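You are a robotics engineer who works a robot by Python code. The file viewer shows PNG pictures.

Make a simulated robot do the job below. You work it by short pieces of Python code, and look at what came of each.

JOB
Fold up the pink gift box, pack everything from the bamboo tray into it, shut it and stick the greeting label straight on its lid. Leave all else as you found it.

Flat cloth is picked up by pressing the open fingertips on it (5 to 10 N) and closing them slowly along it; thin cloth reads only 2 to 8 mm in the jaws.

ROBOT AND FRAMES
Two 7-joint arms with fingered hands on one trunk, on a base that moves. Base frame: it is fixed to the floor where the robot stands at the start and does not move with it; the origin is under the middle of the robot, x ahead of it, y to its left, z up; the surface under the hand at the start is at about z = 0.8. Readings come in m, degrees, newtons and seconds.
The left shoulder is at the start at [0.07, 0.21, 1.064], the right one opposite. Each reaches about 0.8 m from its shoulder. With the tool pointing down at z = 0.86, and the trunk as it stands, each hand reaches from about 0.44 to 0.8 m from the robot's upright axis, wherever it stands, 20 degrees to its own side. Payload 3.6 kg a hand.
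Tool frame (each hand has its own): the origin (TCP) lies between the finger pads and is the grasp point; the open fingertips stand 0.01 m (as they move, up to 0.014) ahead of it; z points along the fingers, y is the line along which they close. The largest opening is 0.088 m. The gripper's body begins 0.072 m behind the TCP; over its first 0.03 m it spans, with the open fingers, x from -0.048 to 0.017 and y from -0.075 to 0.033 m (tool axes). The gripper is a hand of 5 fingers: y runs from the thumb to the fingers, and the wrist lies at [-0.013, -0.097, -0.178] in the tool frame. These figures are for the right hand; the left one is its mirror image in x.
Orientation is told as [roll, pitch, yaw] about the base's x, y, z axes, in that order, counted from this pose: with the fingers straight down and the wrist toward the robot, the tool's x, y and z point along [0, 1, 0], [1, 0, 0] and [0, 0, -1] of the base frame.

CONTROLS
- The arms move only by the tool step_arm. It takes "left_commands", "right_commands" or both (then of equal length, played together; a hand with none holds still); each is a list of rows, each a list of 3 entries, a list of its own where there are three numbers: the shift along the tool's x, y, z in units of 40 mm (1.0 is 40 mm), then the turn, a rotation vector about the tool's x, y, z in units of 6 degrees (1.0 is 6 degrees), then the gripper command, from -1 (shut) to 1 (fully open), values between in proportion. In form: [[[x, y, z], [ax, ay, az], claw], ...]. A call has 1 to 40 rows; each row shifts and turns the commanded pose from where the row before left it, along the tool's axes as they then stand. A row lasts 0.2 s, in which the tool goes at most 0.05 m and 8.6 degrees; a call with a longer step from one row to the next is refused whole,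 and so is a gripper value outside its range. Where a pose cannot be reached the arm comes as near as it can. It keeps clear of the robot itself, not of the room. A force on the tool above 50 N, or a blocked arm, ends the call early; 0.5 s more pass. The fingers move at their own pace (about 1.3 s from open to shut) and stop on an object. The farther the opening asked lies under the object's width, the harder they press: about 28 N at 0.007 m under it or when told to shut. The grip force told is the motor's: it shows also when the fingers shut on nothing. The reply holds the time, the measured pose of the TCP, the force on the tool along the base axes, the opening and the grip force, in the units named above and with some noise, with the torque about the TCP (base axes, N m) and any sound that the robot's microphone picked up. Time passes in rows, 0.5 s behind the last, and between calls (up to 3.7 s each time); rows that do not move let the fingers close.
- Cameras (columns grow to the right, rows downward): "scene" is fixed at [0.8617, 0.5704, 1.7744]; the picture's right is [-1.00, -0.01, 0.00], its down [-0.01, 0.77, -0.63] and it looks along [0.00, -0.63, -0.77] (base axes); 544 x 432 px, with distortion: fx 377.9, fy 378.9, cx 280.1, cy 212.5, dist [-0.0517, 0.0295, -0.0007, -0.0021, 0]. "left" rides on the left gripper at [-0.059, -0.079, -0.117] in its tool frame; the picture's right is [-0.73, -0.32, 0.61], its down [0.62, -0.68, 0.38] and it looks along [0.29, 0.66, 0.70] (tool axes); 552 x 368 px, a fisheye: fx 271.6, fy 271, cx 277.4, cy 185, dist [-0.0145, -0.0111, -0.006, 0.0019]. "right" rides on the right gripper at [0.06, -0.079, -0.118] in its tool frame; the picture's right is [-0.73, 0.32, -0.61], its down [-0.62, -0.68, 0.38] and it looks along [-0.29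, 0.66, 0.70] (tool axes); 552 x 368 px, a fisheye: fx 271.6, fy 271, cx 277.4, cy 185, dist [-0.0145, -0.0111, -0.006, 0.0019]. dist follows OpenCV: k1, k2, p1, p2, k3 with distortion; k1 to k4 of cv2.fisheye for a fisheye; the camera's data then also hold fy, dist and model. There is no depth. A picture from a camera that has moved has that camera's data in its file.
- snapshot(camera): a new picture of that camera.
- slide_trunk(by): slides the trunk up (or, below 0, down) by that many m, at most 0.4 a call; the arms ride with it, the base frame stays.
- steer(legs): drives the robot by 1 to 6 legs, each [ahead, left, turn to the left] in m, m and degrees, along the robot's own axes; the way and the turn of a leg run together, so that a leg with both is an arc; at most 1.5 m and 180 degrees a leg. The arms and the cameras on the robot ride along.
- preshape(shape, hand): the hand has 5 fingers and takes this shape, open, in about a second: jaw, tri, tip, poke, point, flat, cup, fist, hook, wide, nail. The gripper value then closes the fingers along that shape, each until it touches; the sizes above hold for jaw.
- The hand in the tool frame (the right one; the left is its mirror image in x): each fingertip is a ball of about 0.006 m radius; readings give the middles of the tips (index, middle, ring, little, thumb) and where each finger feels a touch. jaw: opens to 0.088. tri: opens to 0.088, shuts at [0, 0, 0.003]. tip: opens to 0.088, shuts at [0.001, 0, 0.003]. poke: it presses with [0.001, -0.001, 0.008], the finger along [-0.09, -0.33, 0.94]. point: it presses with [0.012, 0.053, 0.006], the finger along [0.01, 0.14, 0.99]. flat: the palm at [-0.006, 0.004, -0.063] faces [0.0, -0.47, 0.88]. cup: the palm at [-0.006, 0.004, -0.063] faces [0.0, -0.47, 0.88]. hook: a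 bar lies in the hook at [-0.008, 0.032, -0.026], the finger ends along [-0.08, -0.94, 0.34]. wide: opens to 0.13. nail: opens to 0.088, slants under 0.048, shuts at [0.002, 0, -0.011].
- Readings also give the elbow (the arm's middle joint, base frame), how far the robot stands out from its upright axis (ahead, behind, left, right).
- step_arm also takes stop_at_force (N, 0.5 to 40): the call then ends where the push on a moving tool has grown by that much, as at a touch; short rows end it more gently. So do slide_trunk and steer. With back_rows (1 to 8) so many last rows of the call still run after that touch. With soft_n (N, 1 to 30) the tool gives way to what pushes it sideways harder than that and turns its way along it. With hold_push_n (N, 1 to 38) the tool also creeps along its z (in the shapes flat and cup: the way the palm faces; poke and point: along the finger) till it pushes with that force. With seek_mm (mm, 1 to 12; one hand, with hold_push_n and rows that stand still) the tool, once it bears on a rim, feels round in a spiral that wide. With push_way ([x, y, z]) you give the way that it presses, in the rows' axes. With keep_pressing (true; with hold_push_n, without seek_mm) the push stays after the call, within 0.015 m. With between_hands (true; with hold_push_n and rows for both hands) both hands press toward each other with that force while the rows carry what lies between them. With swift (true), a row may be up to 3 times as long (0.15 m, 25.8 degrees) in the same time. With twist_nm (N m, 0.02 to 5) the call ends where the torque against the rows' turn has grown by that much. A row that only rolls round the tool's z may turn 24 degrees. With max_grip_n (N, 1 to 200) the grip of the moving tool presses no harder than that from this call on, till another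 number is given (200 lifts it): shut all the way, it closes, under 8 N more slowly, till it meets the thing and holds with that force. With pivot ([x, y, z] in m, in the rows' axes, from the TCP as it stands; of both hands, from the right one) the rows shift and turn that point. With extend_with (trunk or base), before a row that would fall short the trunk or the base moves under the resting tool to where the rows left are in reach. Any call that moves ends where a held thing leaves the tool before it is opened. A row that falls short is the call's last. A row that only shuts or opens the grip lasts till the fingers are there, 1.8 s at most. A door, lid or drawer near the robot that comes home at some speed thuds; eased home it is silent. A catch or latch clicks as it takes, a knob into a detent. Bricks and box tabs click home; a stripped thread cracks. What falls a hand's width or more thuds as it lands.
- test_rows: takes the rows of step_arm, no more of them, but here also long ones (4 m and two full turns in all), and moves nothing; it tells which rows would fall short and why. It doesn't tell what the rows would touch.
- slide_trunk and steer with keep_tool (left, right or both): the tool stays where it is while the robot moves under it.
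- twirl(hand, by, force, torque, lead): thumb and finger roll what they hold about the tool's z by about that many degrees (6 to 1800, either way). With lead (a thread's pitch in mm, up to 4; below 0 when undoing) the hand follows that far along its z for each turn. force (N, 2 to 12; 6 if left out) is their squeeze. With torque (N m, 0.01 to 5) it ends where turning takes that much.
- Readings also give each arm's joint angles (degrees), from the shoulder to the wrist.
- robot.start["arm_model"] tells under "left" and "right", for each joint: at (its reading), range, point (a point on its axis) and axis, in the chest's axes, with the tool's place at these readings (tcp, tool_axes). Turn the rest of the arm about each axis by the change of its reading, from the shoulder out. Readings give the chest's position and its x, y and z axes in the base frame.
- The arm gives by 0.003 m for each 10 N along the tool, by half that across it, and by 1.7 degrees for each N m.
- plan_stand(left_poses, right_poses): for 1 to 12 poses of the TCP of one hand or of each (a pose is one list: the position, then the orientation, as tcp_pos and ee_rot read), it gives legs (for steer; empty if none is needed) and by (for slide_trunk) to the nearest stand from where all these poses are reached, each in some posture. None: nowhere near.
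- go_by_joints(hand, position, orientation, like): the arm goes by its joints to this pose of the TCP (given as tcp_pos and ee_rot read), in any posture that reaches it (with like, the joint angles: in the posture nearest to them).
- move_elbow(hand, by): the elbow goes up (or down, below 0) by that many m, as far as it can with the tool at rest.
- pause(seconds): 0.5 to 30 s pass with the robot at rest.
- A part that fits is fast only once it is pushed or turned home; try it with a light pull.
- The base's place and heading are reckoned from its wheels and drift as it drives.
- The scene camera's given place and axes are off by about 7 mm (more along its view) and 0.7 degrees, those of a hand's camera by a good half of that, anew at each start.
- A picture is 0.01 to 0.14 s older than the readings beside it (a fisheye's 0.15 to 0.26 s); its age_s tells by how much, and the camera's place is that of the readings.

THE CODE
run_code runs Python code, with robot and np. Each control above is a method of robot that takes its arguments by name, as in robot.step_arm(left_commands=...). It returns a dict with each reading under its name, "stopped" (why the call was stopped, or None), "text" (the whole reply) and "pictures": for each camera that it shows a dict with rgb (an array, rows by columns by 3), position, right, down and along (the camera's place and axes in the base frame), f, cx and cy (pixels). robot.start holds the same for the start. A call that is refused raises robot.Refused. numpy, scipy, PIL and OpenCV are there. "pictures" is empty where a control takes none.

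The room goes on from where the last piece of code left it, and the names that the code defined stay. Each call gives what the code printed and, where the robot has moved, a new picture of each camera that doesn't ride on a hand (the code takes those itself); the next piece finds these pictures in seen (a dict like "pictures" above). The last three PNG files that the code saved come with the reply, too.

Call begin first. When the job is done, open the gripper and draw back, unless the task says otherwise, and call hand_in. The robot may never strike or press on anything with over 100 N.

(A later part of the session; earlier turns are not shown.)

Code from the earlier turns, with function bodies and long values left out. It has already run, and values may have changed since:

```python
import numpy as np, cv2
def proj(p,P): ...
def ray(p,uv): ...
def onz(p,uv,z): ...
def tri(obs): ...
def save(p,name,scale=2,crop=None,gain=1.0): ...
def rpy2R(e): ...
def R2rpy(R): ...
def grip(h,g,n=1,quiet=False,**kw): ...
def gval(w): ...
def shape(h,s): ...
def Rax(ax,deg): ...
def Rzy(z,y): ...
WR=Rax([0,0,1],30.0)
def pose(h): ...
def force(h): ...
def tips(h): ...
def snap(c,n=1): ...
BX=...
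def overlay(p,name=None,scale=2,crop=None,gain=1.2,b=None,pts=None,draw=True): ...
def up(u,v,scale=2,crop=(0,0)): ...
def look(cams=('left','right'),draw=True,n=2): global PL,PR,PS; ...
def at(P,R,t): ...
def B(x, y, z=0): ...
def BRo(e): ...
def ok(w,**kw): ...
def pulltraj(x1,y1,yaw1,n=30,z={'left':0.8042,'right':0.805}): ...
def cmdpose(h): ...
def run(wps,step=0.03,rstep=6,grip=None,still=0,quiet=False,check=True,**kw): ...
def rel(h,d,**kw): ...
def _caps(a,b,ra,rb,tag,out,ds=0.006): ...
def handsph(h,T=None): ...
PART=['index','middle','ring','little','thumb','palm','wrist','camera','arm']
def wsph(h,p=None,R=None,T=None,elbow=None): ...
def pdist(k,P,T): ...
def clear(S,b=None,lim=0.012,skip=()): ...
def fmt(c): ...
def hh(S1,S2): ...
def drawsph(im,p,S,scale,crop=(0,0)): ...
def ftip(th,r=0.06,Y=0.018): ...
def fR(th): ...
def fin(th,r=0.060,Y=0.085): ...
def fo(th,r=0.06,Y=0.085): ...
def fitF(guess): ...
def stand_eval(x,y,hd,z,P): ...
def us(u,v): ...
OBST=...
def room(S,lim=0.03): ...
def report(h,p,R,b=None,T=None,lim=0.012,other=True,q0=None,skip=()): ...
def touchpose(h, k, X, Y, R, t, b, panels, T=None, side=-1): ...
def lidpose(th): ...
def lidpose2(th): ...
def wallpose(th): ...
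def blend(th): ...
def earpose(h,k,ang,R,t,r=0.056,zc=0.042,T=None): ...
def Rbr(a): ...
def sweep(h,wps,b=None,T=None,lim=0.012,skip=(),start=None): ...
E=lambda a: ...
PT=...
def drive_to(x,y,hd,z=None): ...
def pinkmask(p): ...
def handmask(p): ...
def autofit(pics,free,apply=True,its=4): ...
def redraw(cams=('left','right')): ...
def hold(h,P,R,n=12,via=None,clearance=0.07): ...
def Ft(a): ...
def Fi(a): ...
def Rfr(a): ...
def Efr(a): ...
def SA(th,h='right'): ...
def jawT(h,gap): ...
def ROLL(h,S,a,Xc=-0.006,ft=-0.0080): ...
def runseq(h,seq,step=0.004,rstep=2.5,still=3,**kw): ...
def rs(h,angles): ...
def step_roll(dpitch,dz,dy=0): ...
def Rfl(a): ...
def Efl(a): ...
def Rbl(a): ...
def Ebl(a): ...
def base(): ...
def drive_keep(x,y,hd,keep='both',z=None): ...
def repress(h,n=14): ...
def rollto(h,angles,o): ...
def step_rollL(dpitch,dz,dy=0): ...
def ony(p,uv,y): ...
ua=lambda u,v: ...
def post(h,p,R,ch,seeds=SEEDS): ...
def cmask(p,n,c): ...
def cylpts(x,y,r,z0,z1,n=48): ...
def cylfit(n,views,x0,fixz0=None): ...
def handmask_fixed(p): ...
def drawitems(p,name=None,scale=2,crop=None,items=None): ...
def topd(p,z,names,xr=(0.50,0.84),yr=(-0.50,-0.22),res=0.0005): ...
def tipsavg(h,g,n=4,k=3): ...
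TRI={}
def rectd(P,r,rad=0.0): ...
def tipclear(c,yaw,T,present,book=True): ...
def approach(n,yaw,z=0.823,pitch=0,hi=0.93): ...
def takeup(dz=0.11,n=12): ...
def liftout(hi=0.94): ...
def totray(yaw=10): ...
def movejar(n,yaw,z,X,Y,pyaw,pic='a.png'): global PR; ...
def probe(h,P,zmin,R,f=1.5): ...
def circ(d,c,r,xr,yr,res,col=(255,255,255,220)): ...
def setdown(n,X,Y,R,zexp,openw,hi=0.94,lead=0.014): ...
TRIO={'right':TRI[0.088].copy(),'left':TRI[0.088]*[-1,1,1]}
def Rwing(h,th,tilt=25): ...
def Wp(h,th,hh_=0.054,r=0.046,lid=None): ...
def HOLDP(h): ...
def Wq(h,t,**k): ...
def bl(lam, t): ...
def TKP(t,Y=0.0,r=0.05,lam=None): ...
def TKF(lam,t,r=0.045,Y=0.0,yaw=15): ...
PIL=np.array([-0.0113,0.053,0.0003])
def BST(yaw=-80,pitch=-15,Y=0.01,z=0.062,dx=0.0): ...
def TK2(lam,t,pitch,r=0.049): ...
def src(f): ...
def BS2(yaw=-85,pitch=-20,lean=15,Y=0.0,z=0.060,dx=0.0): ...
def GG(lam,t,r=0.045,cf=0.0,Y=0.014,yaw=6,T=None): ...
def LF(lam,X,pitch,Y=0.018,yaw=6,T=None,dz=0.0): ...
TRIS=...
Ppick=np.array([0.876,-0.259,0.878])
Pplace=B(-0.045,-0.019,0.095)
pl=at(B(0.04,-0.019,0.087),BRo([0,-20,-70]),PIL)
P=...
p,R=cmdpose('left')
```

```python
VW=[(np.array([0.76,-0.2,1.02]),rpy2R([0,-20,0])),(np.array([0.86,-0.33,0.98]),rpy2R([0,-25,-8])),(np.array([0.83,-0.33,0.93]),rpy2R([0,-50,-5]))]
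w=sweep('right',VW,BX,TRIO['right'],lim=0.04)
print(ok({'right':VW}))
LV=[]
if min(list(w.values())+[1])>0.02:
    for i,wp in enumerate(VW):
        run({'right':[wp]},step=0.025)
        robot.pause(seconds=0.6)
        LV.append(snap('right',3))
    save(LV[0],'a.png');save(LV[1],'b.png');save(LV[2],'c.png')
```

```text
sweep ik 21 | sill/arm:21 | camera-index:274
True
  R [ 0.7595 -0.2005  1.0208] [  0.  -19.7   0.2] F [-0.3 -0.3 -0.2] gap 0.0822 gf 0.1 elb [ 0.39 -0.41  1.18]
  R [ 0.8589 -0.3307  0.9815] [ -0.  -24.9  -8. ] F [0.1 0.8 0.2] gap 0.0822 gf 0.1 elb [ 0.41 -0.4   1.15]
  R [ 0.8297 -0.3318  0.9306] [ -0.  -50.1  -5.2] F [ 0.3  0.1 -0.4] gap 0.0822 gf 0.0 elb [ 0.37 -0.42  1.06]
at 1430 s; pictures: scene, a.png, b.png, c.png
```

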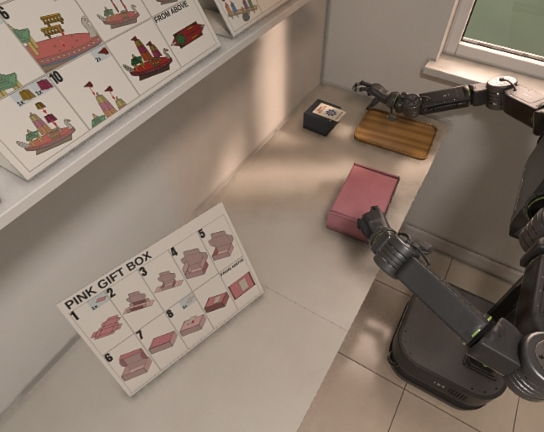

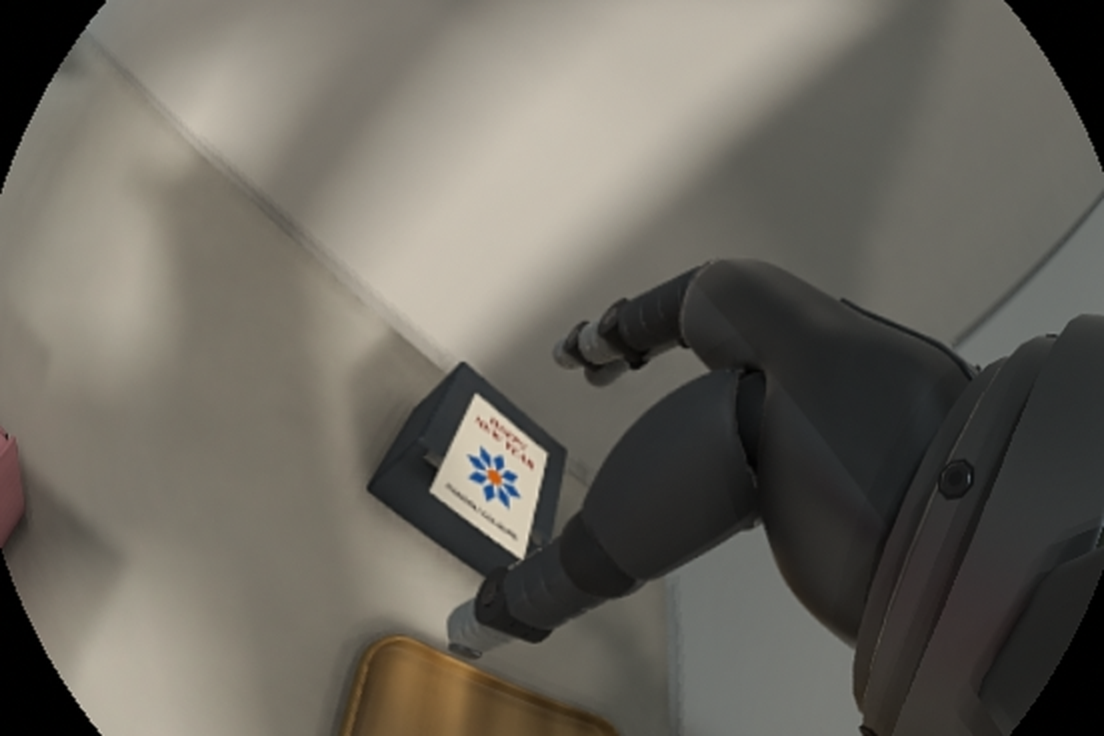

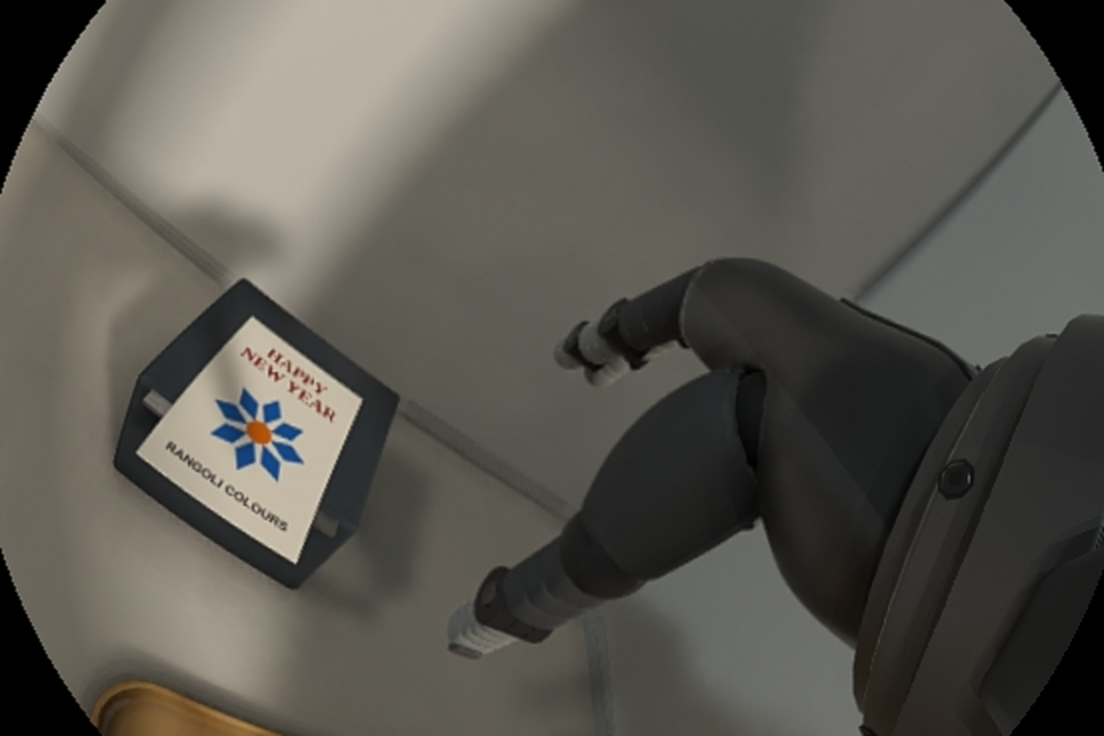

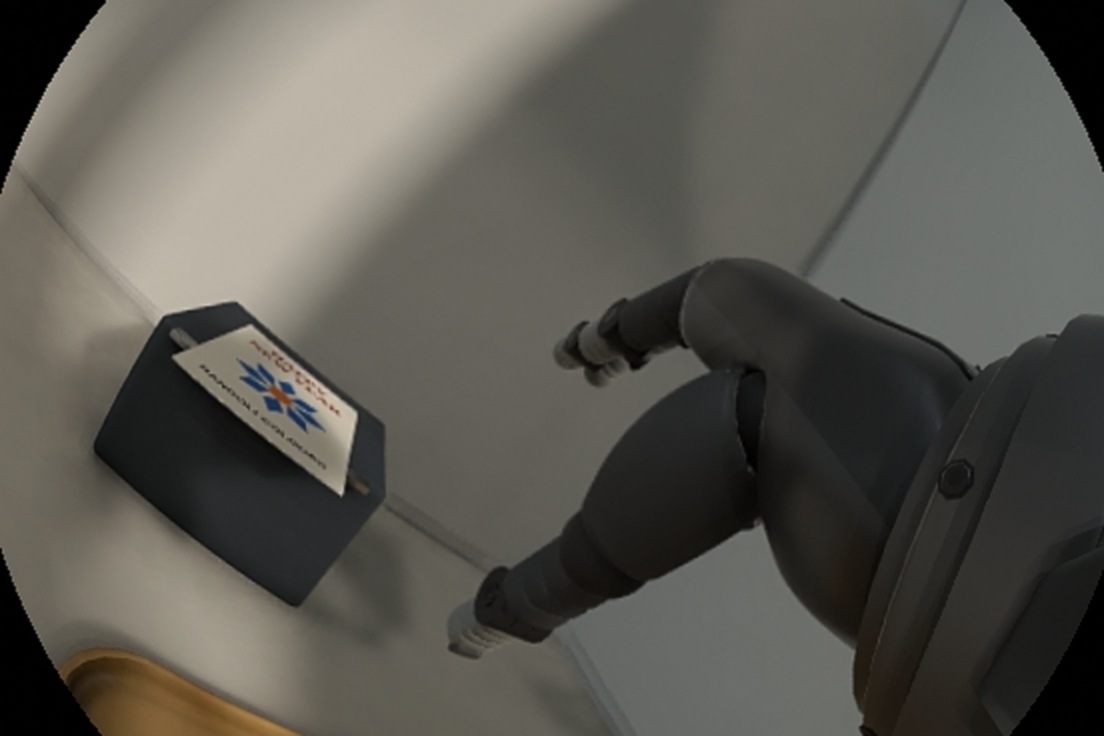

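```python
C={'FL':[(476,393),(253,317),(252,324)],'FR':[(547,453),(362,398),(358,411)],'NR':[(523,558),(296,564),(342,495)],'NL':[(430,490),(136,452),(172,357)],
'barL':[(426,455),(148,398),(175,332)],'barR':[None,(335,531),(367,490)],'hBL':[(367,487),(114,464),(95,449)],'hBR':[None,(295,590),(298,606)],'hFL':[(464,362),(244,279),(234,301)],'hFR':[(566,450),(399,397),(384,426)]}
def tri3(obs):
    A=np.zeros((3,3)); bb=np.zeros(3); rs=[]
    for p,uv in obs:
        o=np.array(p['position']); d=np.array(ray(p,uv)); 
        if d.shape!=(3,): d=np.array(ray(p,uv)[-1])
        d=d/np.linalg.norm(d); M=np.eye(3)-np.outer(d,d); A+=M; bb+=M@o; rs.append((M,o))
    X=np.linalg.solve(A,bb); return X,[round(1000*float(np.linalg.norm(M@(X-o))),1) for M,o in rs]
LC={}
for k,v in C.items():
    X,e=tri3([(LV[i],up(*uv)) for i,uv in enumerate(v) if uv]); LC[k]=X; print(k,np.round(X,4),e)
d=(LC['FL']+LC['FR']-LC['NL']-LC['NR'])/2; e=(LC['FL']+LC['NL']-LC['FR']-LC['NR'])/2
print('len',np.linalg.norm(d),'yaw',np.degrees(np.arctan2(d[1],d[0])),'slope',np.degrees(np.arcsin(d[2]/np.linalg.norm(d))),'wid',np.linalg.norm(e),np.degrees(np.arctan2(-e[0],e[1])))
```

```text
FL [ 0.9844 -0.2292  0.8765] [0.4, 0.5, 0.3]
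FR [ 0.9809 -0.304   0.8772] [0.2, 0.4, 0.5]
NR [ 0.8675 -0.3001  0.8764] [1.4, 1.1, 0.3]
NL [ 0.8705 -0.2244  0.8763] [0.8, 0.7, 0.4]
barL [ 0.8976 -0.2144  0.8739] [0.3, 0.1, 0.4]
barR [ 0.8935 -0.3129  0.8739] [0.1, 0.1]
hBL [ 0.9072 -0.2053  0.8014] [1.1, 1.2, 0.8]
hBR [ 0.8987 -0.3219  0.8045] [0.1, 0.1]
hFL [ 1.0107 -0.2098  0.8742] [0.7, 0.3, 0.5]
hFR [ 1.0084 -0.3263  0.873 ] [0.6, 0.6, 0.5]
len 0.11373424819945809 yaw -2.204058235615661 slope 0.2681451551697083 wid 0.07530209349313731 -2.424250034734866
at 1430 s; pictures: none, as the robot has not moved
```

```python
OBST['holder']=((0.893,-0.33,0.8),(1.015,-0.20,0.875))
OBST['tray']=((0.52,-0.48,0.8),(0.816,-0.253,0.817))
LYAW=-2.3; lx=Rax([0,0,1],LYAW)@np.array([1.,0,0]); ly=Rax([0,0,1],LYAW)@np.array([0,1.,0])
NE=(LC['NL']+LC['NR'])/2; NE[2]=0.8765
RL=Rax([0,0,1],LYAW)@rpy2R([0,-60,0]); print(np.round(R2rpy(RL),1))
PG=NE+lx*0.010+np.array([0,0,0.0025])
grip('right',gval(0.03),n=4,quiet=True)
p,R=pose('right'); T30=(tips('right')-p)@R; print(np.round(T30,4))
W=[(np.array([0.82,-0.28,0.915]),RL),(PG-lx*0.045+[0,0,0.005],RL),(PG-lx*0.028,RL)]
w=sweep('right',W+[(PG,RL)],BX,T30,lim=0.03)
if min(list(w.values())+[1])>0.005:
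    run({'right':W},step=0.015,still=2,stop_at_force=5)
    PR=snap('right',3); 
    pts=[LC[k] for k in ['FL','FR','NR','NL']]
    overlay(PR,'r.png',pts=pts+list(tips('right')))
    save(PR,'a.png',scale=5,crop=(170,110,370,280),gain=1.6)
```

```text
[ -0.  -60.   -2.3]
[[ 0.0068  0.0213  0.0027]
 [-0.0073  0.0208  0.0024]
 [-0.0211 -0.0063 -0.0464]
 [-0.03   -0.0064 -0.0517]
 [ 0.0006 -0.0212  0.0027]]
sweep ik 36 | holder/middle:15 sill/arm:19 holder/index:20 tray/wrist:27 | camera-index:484
  R [ 0.8504 -0.2615  0.879 ] [  0.2 -60.   -2.3] F [-0.3  0.9  0.3] gap 0.0303 gf 0.0 elb [ 0.4  -0.37  1.  ]
  * right_mean force: [0.11, -0.72, -0.42]
at 1438 s; pictures: scene, r.png, a.png
```

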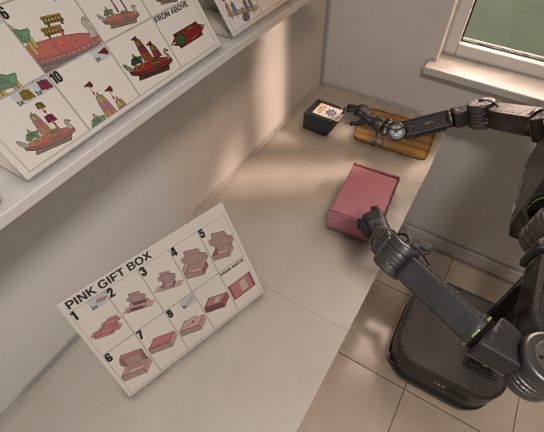

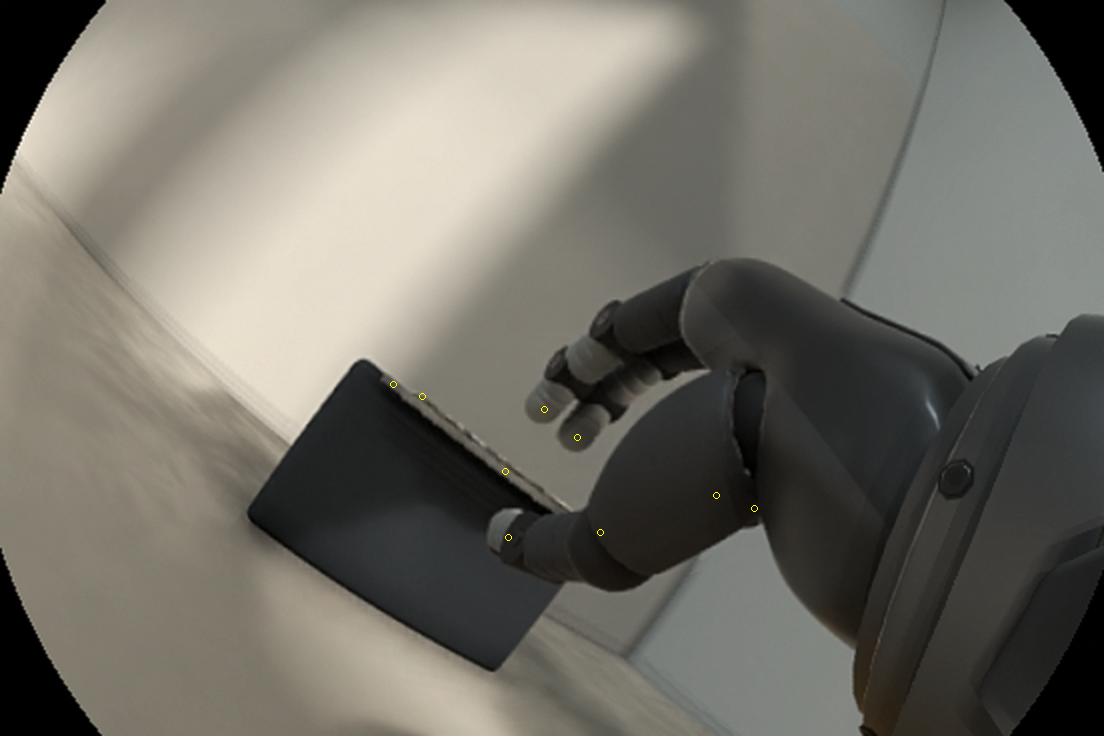

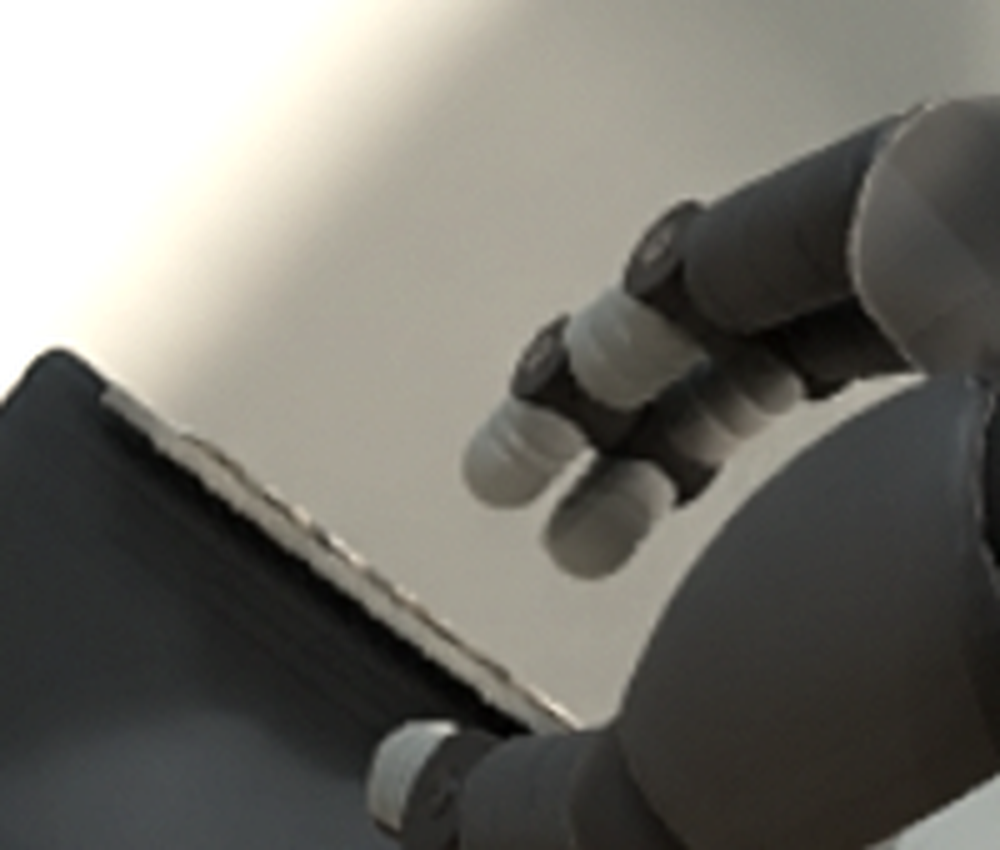

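```python
PG=NE+lx*0.0105+np.array([0,0,0.0045])
run({'right':[(PG-lx*0.02,RL),(PG,RL)]},step=0.005,still=2,stop_at_force=2.5)
PR=snap('right',3); save(PR,'a.png',scale=5,crop=(170,110,370,280),gain=1.6)
grip('right',gval(0.012),n=4,max_grip_n=10)
PR=snap('right',3); save(PR,'b.png',scale=5,crop=(170,110,370,280),gain=1.6)
```

```text
R [ 0.8786 -0.2614  0.8813] [  0.2 -60.   -2.3] F [-0.3  0.3  0.2] gap 0.0303 gf 0.1 elb [ 0.41 -0.34  1.  ]
  * right_mean force: [0.43, -0.45, -0.73]
  R [ 0.8787 -0.2616  0.8814] [  0.2 -60.   -2.3] F [-0.4 -0.9 -0.5] gap 0.0112 gf 0.1 elb [ 0.41 -0.34  1.  ]
  * right_mean force: [0.04, -0.2, 0.08]
at 1442 s; pictures: scene, a.png, b.png
```

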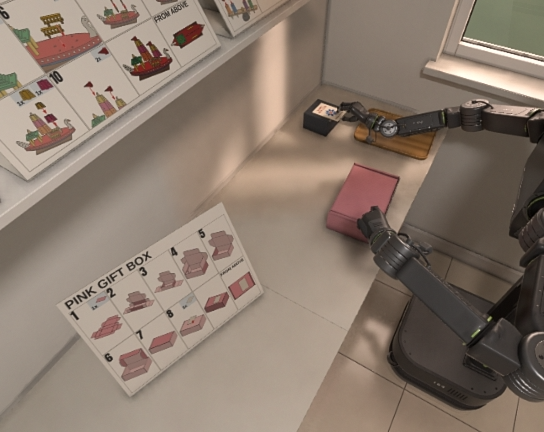

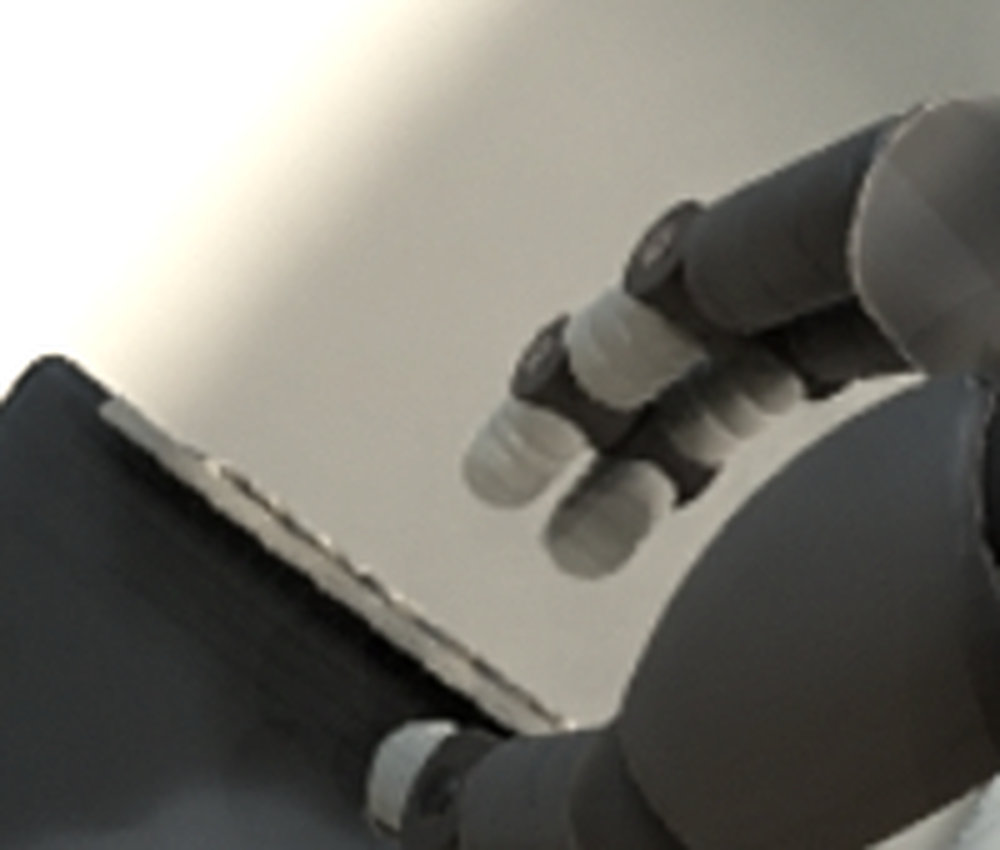

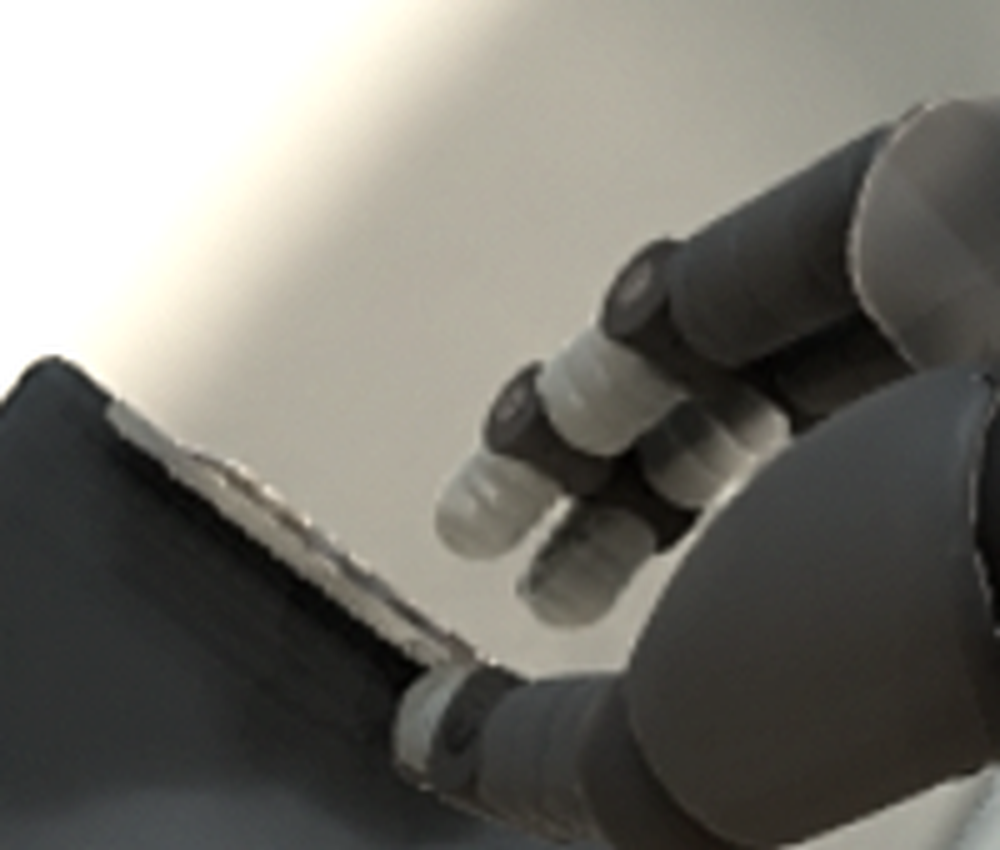

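```python
run({'right':[(PG+lx*0.001+[0,0,-0.002],RL)]},step=0.002,still=1,quiet=True)
r=grip('right',-1,n=6,max_grip_n=10)
p,R=pose('right'); TS=(tips('right')-p)@R; print(np.round(TS,4))
PR=snap('right',3); save(PR,'b.png',scale=5,crop=(170,110,370,280),gain=1.6)
PS=snap('scene',3); save(PS,'s.png',scale=10,crop=(290,85,390,150),gain=1.2)
```

```text
R [ 0.8795 -0.2625  0.8803] [ -0.5 -60.4  -1.9] F [ 0.4 -0.1  2.2] gap 0.0013 gf 9.7 elb [ 0.41 -0.34  1.  ]
  * right_mean force: [0.28, -0.11, 1.0]
  * right_touch: [[0.0068, 0.0006, 0.0052], [-0.0045, 0.0035, 0.0079], -, -, [-0.0005, -0.0071, -0.0097]]
[[ 0.0064  0.0053  0.0031]
 [-0.0066  0.0048  0.003 ]
 [-0.0195 -0.0045 -0.0542]
 [-0.0307 -0.005  -0.0596]
 [-0.0005 -0.0057  0.0024]]
at 1445 s; pictures: scene, b.png, s.png
```

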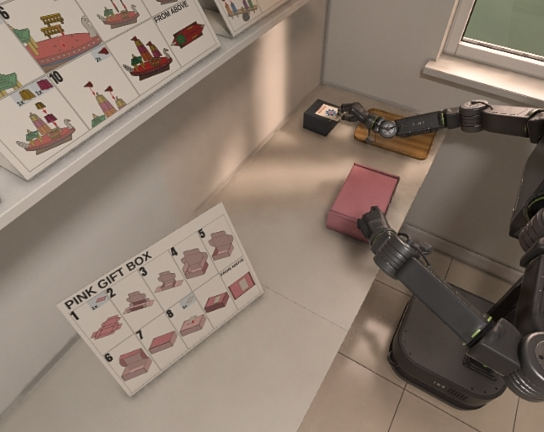

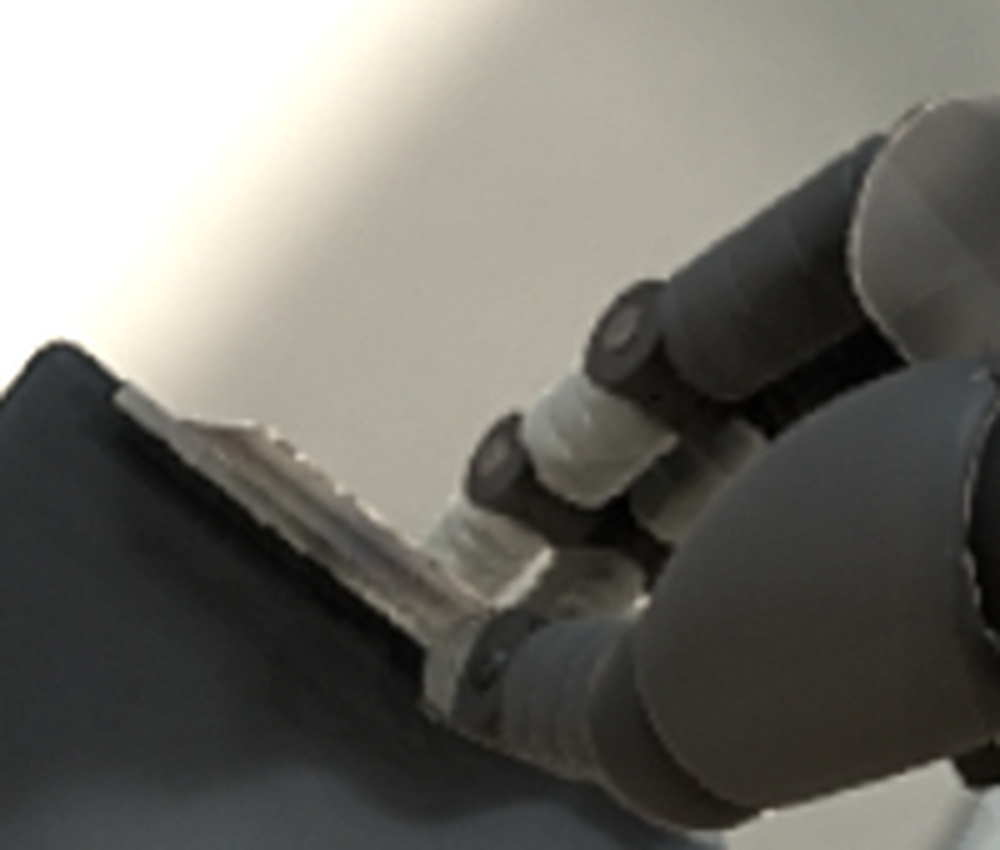

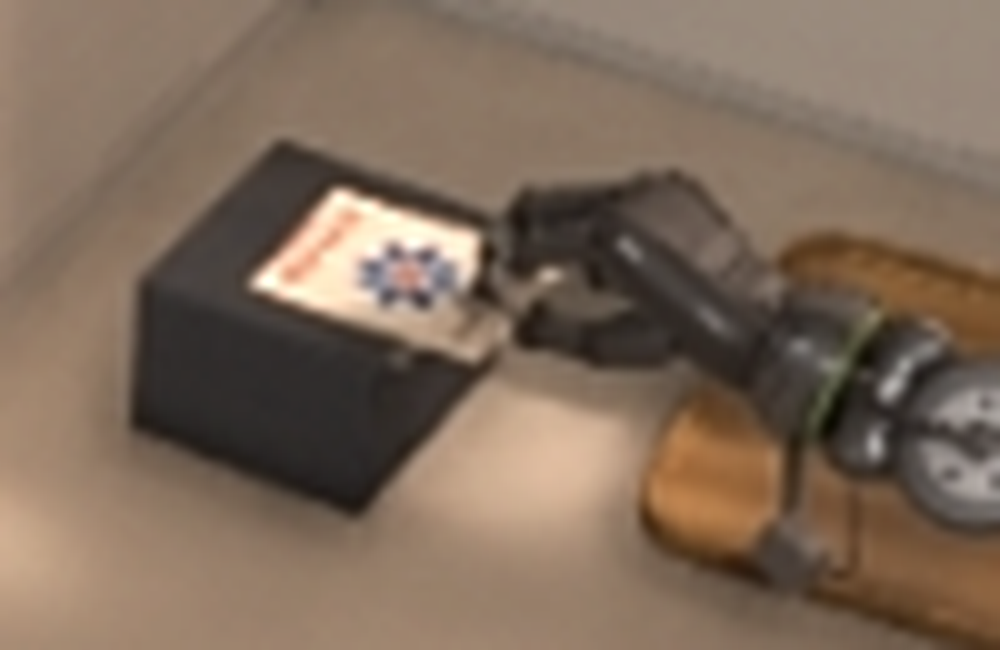

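```python
def mf(r,h='right'): return np.round(WR@np.array(r[h+'_mean force']),2)
def tch(r,h='right'): return [l for l in r['text'].split('\n') if (h+'_touch') in l or 'heard' in l]
P0=PG+lx*0.001+[0,0,-0.002]
for dx,dz in [(0,0.003),(-0.001,0.007),(-0.003,0.011)]:
    r=run({'right':[(P0+lx*dx+[0,0,dz],RL)]},step=0.0015,still=4,stop_at_force=4,quiet=True)
    print(dx,dz,np.round(pose('right')[0],4),mf(r) if 'right_mean force' in r else force('right'),tch(r))
    if r['stopped']: break
PR=snap('right',3); save(PR,'b.png',scale=5,crop=(170,110,370,280),gain=1.6)
PS=snap('scene',3); save(PS,'s.png',scale=10,crop=(290,85,390,150),gain=1.2)
```

```text
0 0.003 [ 0.8814 -0.263   0.8828] [0.71 0.48 1.47] ['right_touch: [[0.0073, 0.0008, 0.0054], [-0.0054, 0.0021, 0.0073], -, -, [0.0001, -0.0058, -0.0071]]']
-0.001 0.007 [ 0.8787 -0.2629  0.8859] [ 0.47 -0.1   0.9 ] ['right_touch: [[0.0068, 0.0013, 0.0052], [-0.0062, 0.0021, 0.0068], -, -, [-0.0002, -0.005, -0.0065]]']
-0.003 0.011 [ 0.8774 -0.2621  0.8895] [-0.03  0.02  1.  ] ['right_touch: [[0.008, 0.0012, 0.0056], [-0.0069, 0.0007, 0.0056], -, -, [-0.0005, -0.0027, -0.0042]]']
at 1450 s; pictures: scene, b.png, s.png
```

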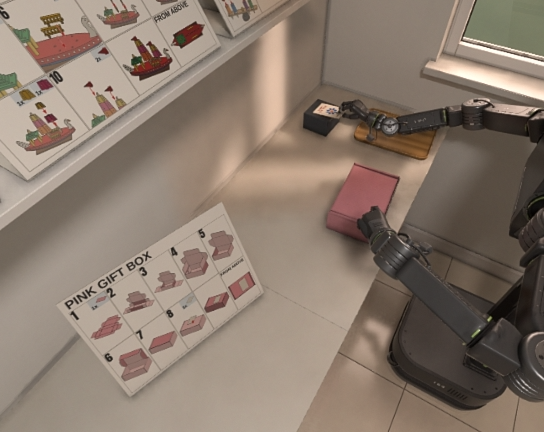

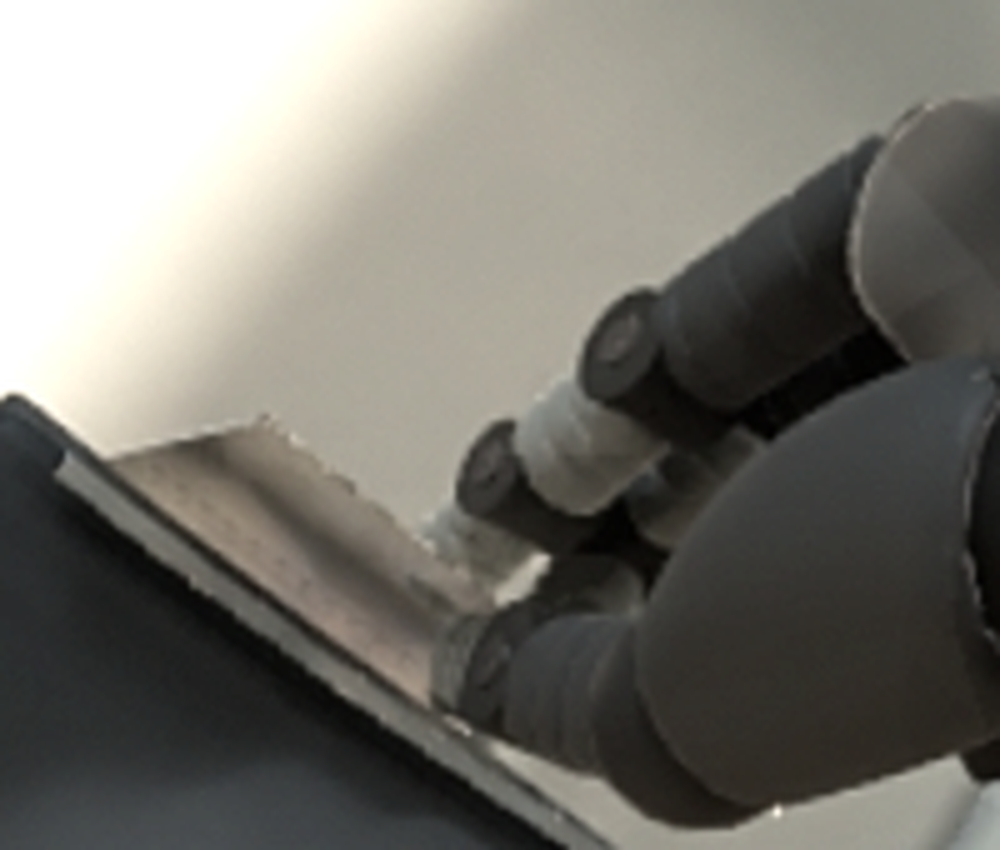

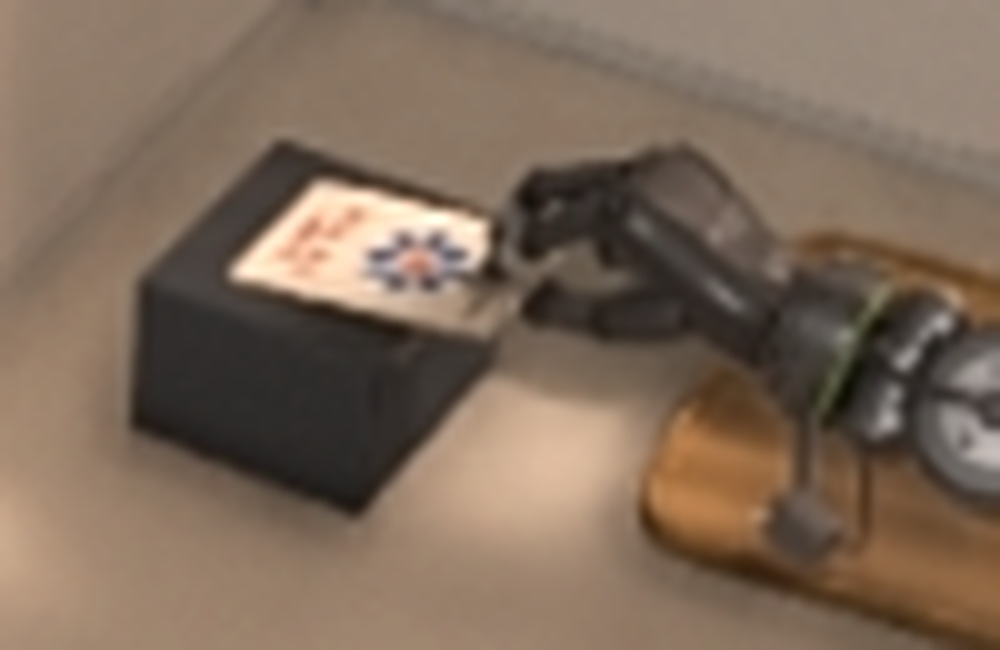

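```python
WLv=[(np.array([0.66,0.13,1.02]),rpy2R([-10,-25,-50])),(np.array([0.80,-0.07,0.97]),rpy2R([0,-30,-62]))]
w=sweep('left',WLv,BX,PT['left'],lim=0.04)
if min(list(w.values())+[1])>0.02 and ok({'left':WLv}):
    r=run({'left':WLv},step=0.035,still=2)
    PL=snap('left',3); save(PL,'l.png',scale=2,gain=1.3)
    uv=np.array(proj(PL,np.array([0.91,-0.262,0.885]))).ravel(); u,v=int(uv[0]),int(uv[1])
    overlay(PL,'a.png',scale=6,crop=(u-85,v-65,u+85,v+65),gain=1.5,pts=[LC[k] for k in ['FL','FR','NR','NL']]+list(tips('right')),draw=False)
```

```text
sweep ik 13 |  | index-palm:134
  L [ 0.7998 -0.07    0.9716] [  0.1 -29.9 -62. ] F [ 0.9 -0.6  0. ] gap 0.0805 gf 0.0 elb [0.49 0.26 1.09]
  * left_mean force: [0.23, -0.27, -0.15]
  * right_touch: [[0.0074, 0.0011, 0.0052], [-0.0065, 0.0012, 0.0057], -, -, [0.0, -0.005, -0.0035]]
at 1454 s; pictures: scene, l.png, a.png
```

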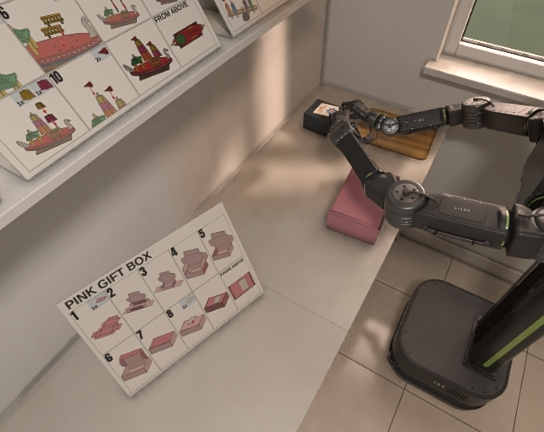

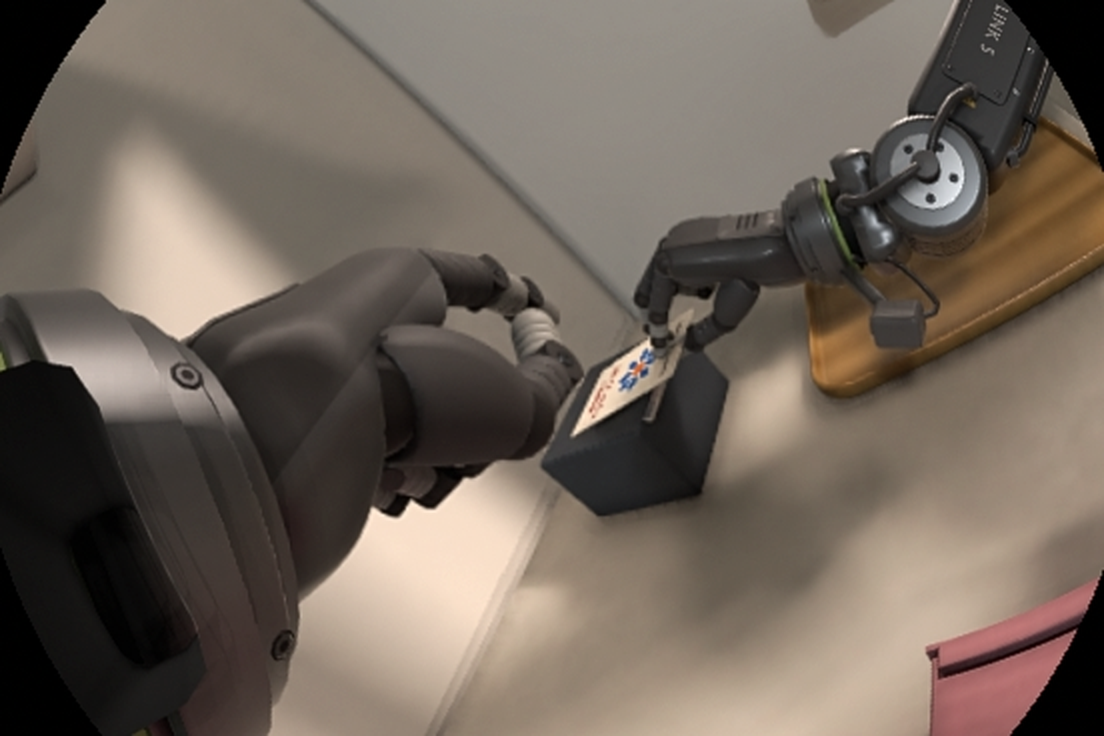

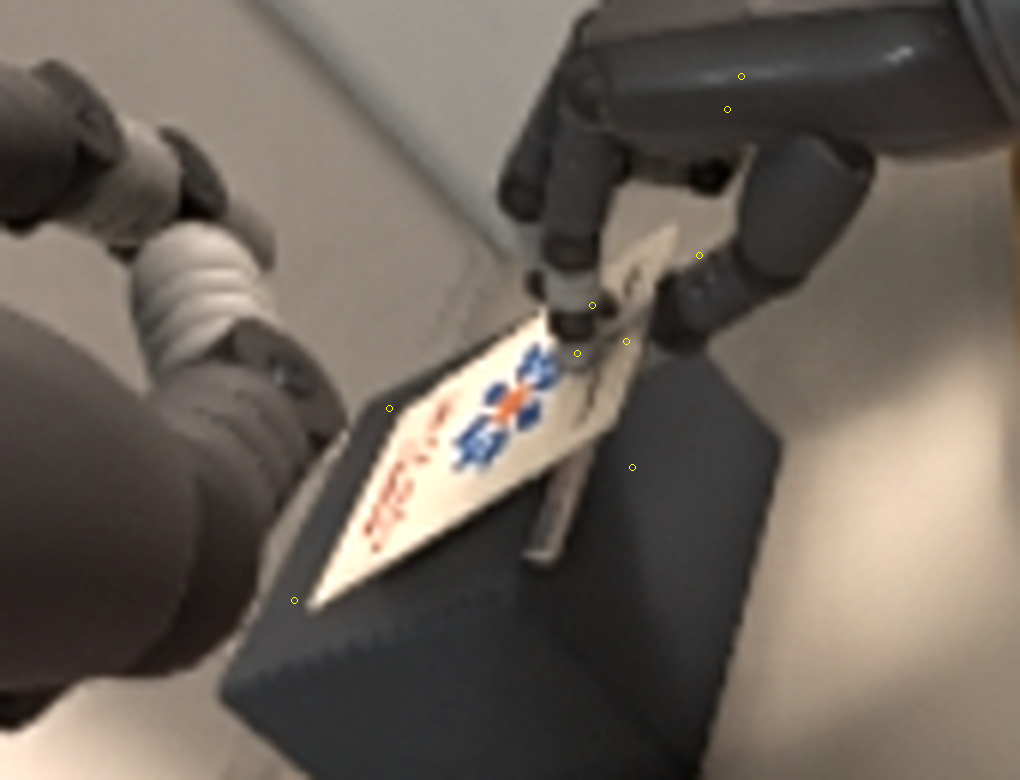

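```python
def RLp(pi): return Rax([0,0,1],LYAW)@rpy2R([0,pi,0])
for dx,dz,pi in [(-0.002,0.022,-63),(0.0,0.034,-67),(0.0,0.048,-70),(-0.003,0.065,-70)]:
    r=run({'right':[(P0+lx*dx+[0,0,dz],RLp(pi))]},step=0.003,rstep=1.5,still=3,stop_at_force=4,quiet=True)
    print(dx,dz,np.round(pose('right')[0],4),mf(r) if 'right_mean force' in r else force('right'),tch(r),r['stopped'])
    if r['stopped']: break
PL=snap('left',3); save(PL,'l.png',scale=2,gain=1.3)
uv=np.array(proj(PL,pose('right')[0]+[0.03,0,-0.02])).ravel(); u,v=int(uv[0]),int(uv[1]); cr=(u-85,v-65,u+85,v+65); print(cr)
overlay(PL,'a.png',scale=6,crop=cr,gain=1.5,pts=list(tips('right')),draw=False)
PR=snap('right',3); save(PR,'b.png',scale=5,crop=(170,110,370,280),gain=1.6)
```

```text
-0.002 0.022 [ 0.8785 -0.2631  0.9021] [-0.01  0.03  0.21] ['right_touch: [[0.0064, 0.0001, 0.0038], [-0.007, 0.0012, 0.0031], -, -, [0.0001, -0.0014, 0.001]]'] None
0.0 0.034 [ 0.8805 -0.263   0.9139] [ 0.44 -0.3   0.02] ['right_touch: [[0.0071, -0.001, 0.0035], [-0.007, 0.0008, 0.0031], -, -, [0.0, -0.0011, 0.0006]]'] None
0.0 0.048 [ 0.8814 -0.2619  0.9264] [0.11 0.18 0.12] ['right_touch: [[0.0077, -0.0011, 0.0032], [-0.0071, 0.001, 0.0024], -, -, [-0.0006, -0.0009, 0.0022]]'] None
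-0.003 0.065 [ 0.8778 -0.2622  0.9435] [-0.36  0.16  0.24] ['right_touch: [[0.0086, -0.0011, 0.003], [-0.0087, 0.0012, 0.0017], -, -, [0.0002, -0.0004, 0.0018]]'] None
(218, 97, 388, 227)
at 1462 s; pictures: scene, l.png, a.png, b.png
```

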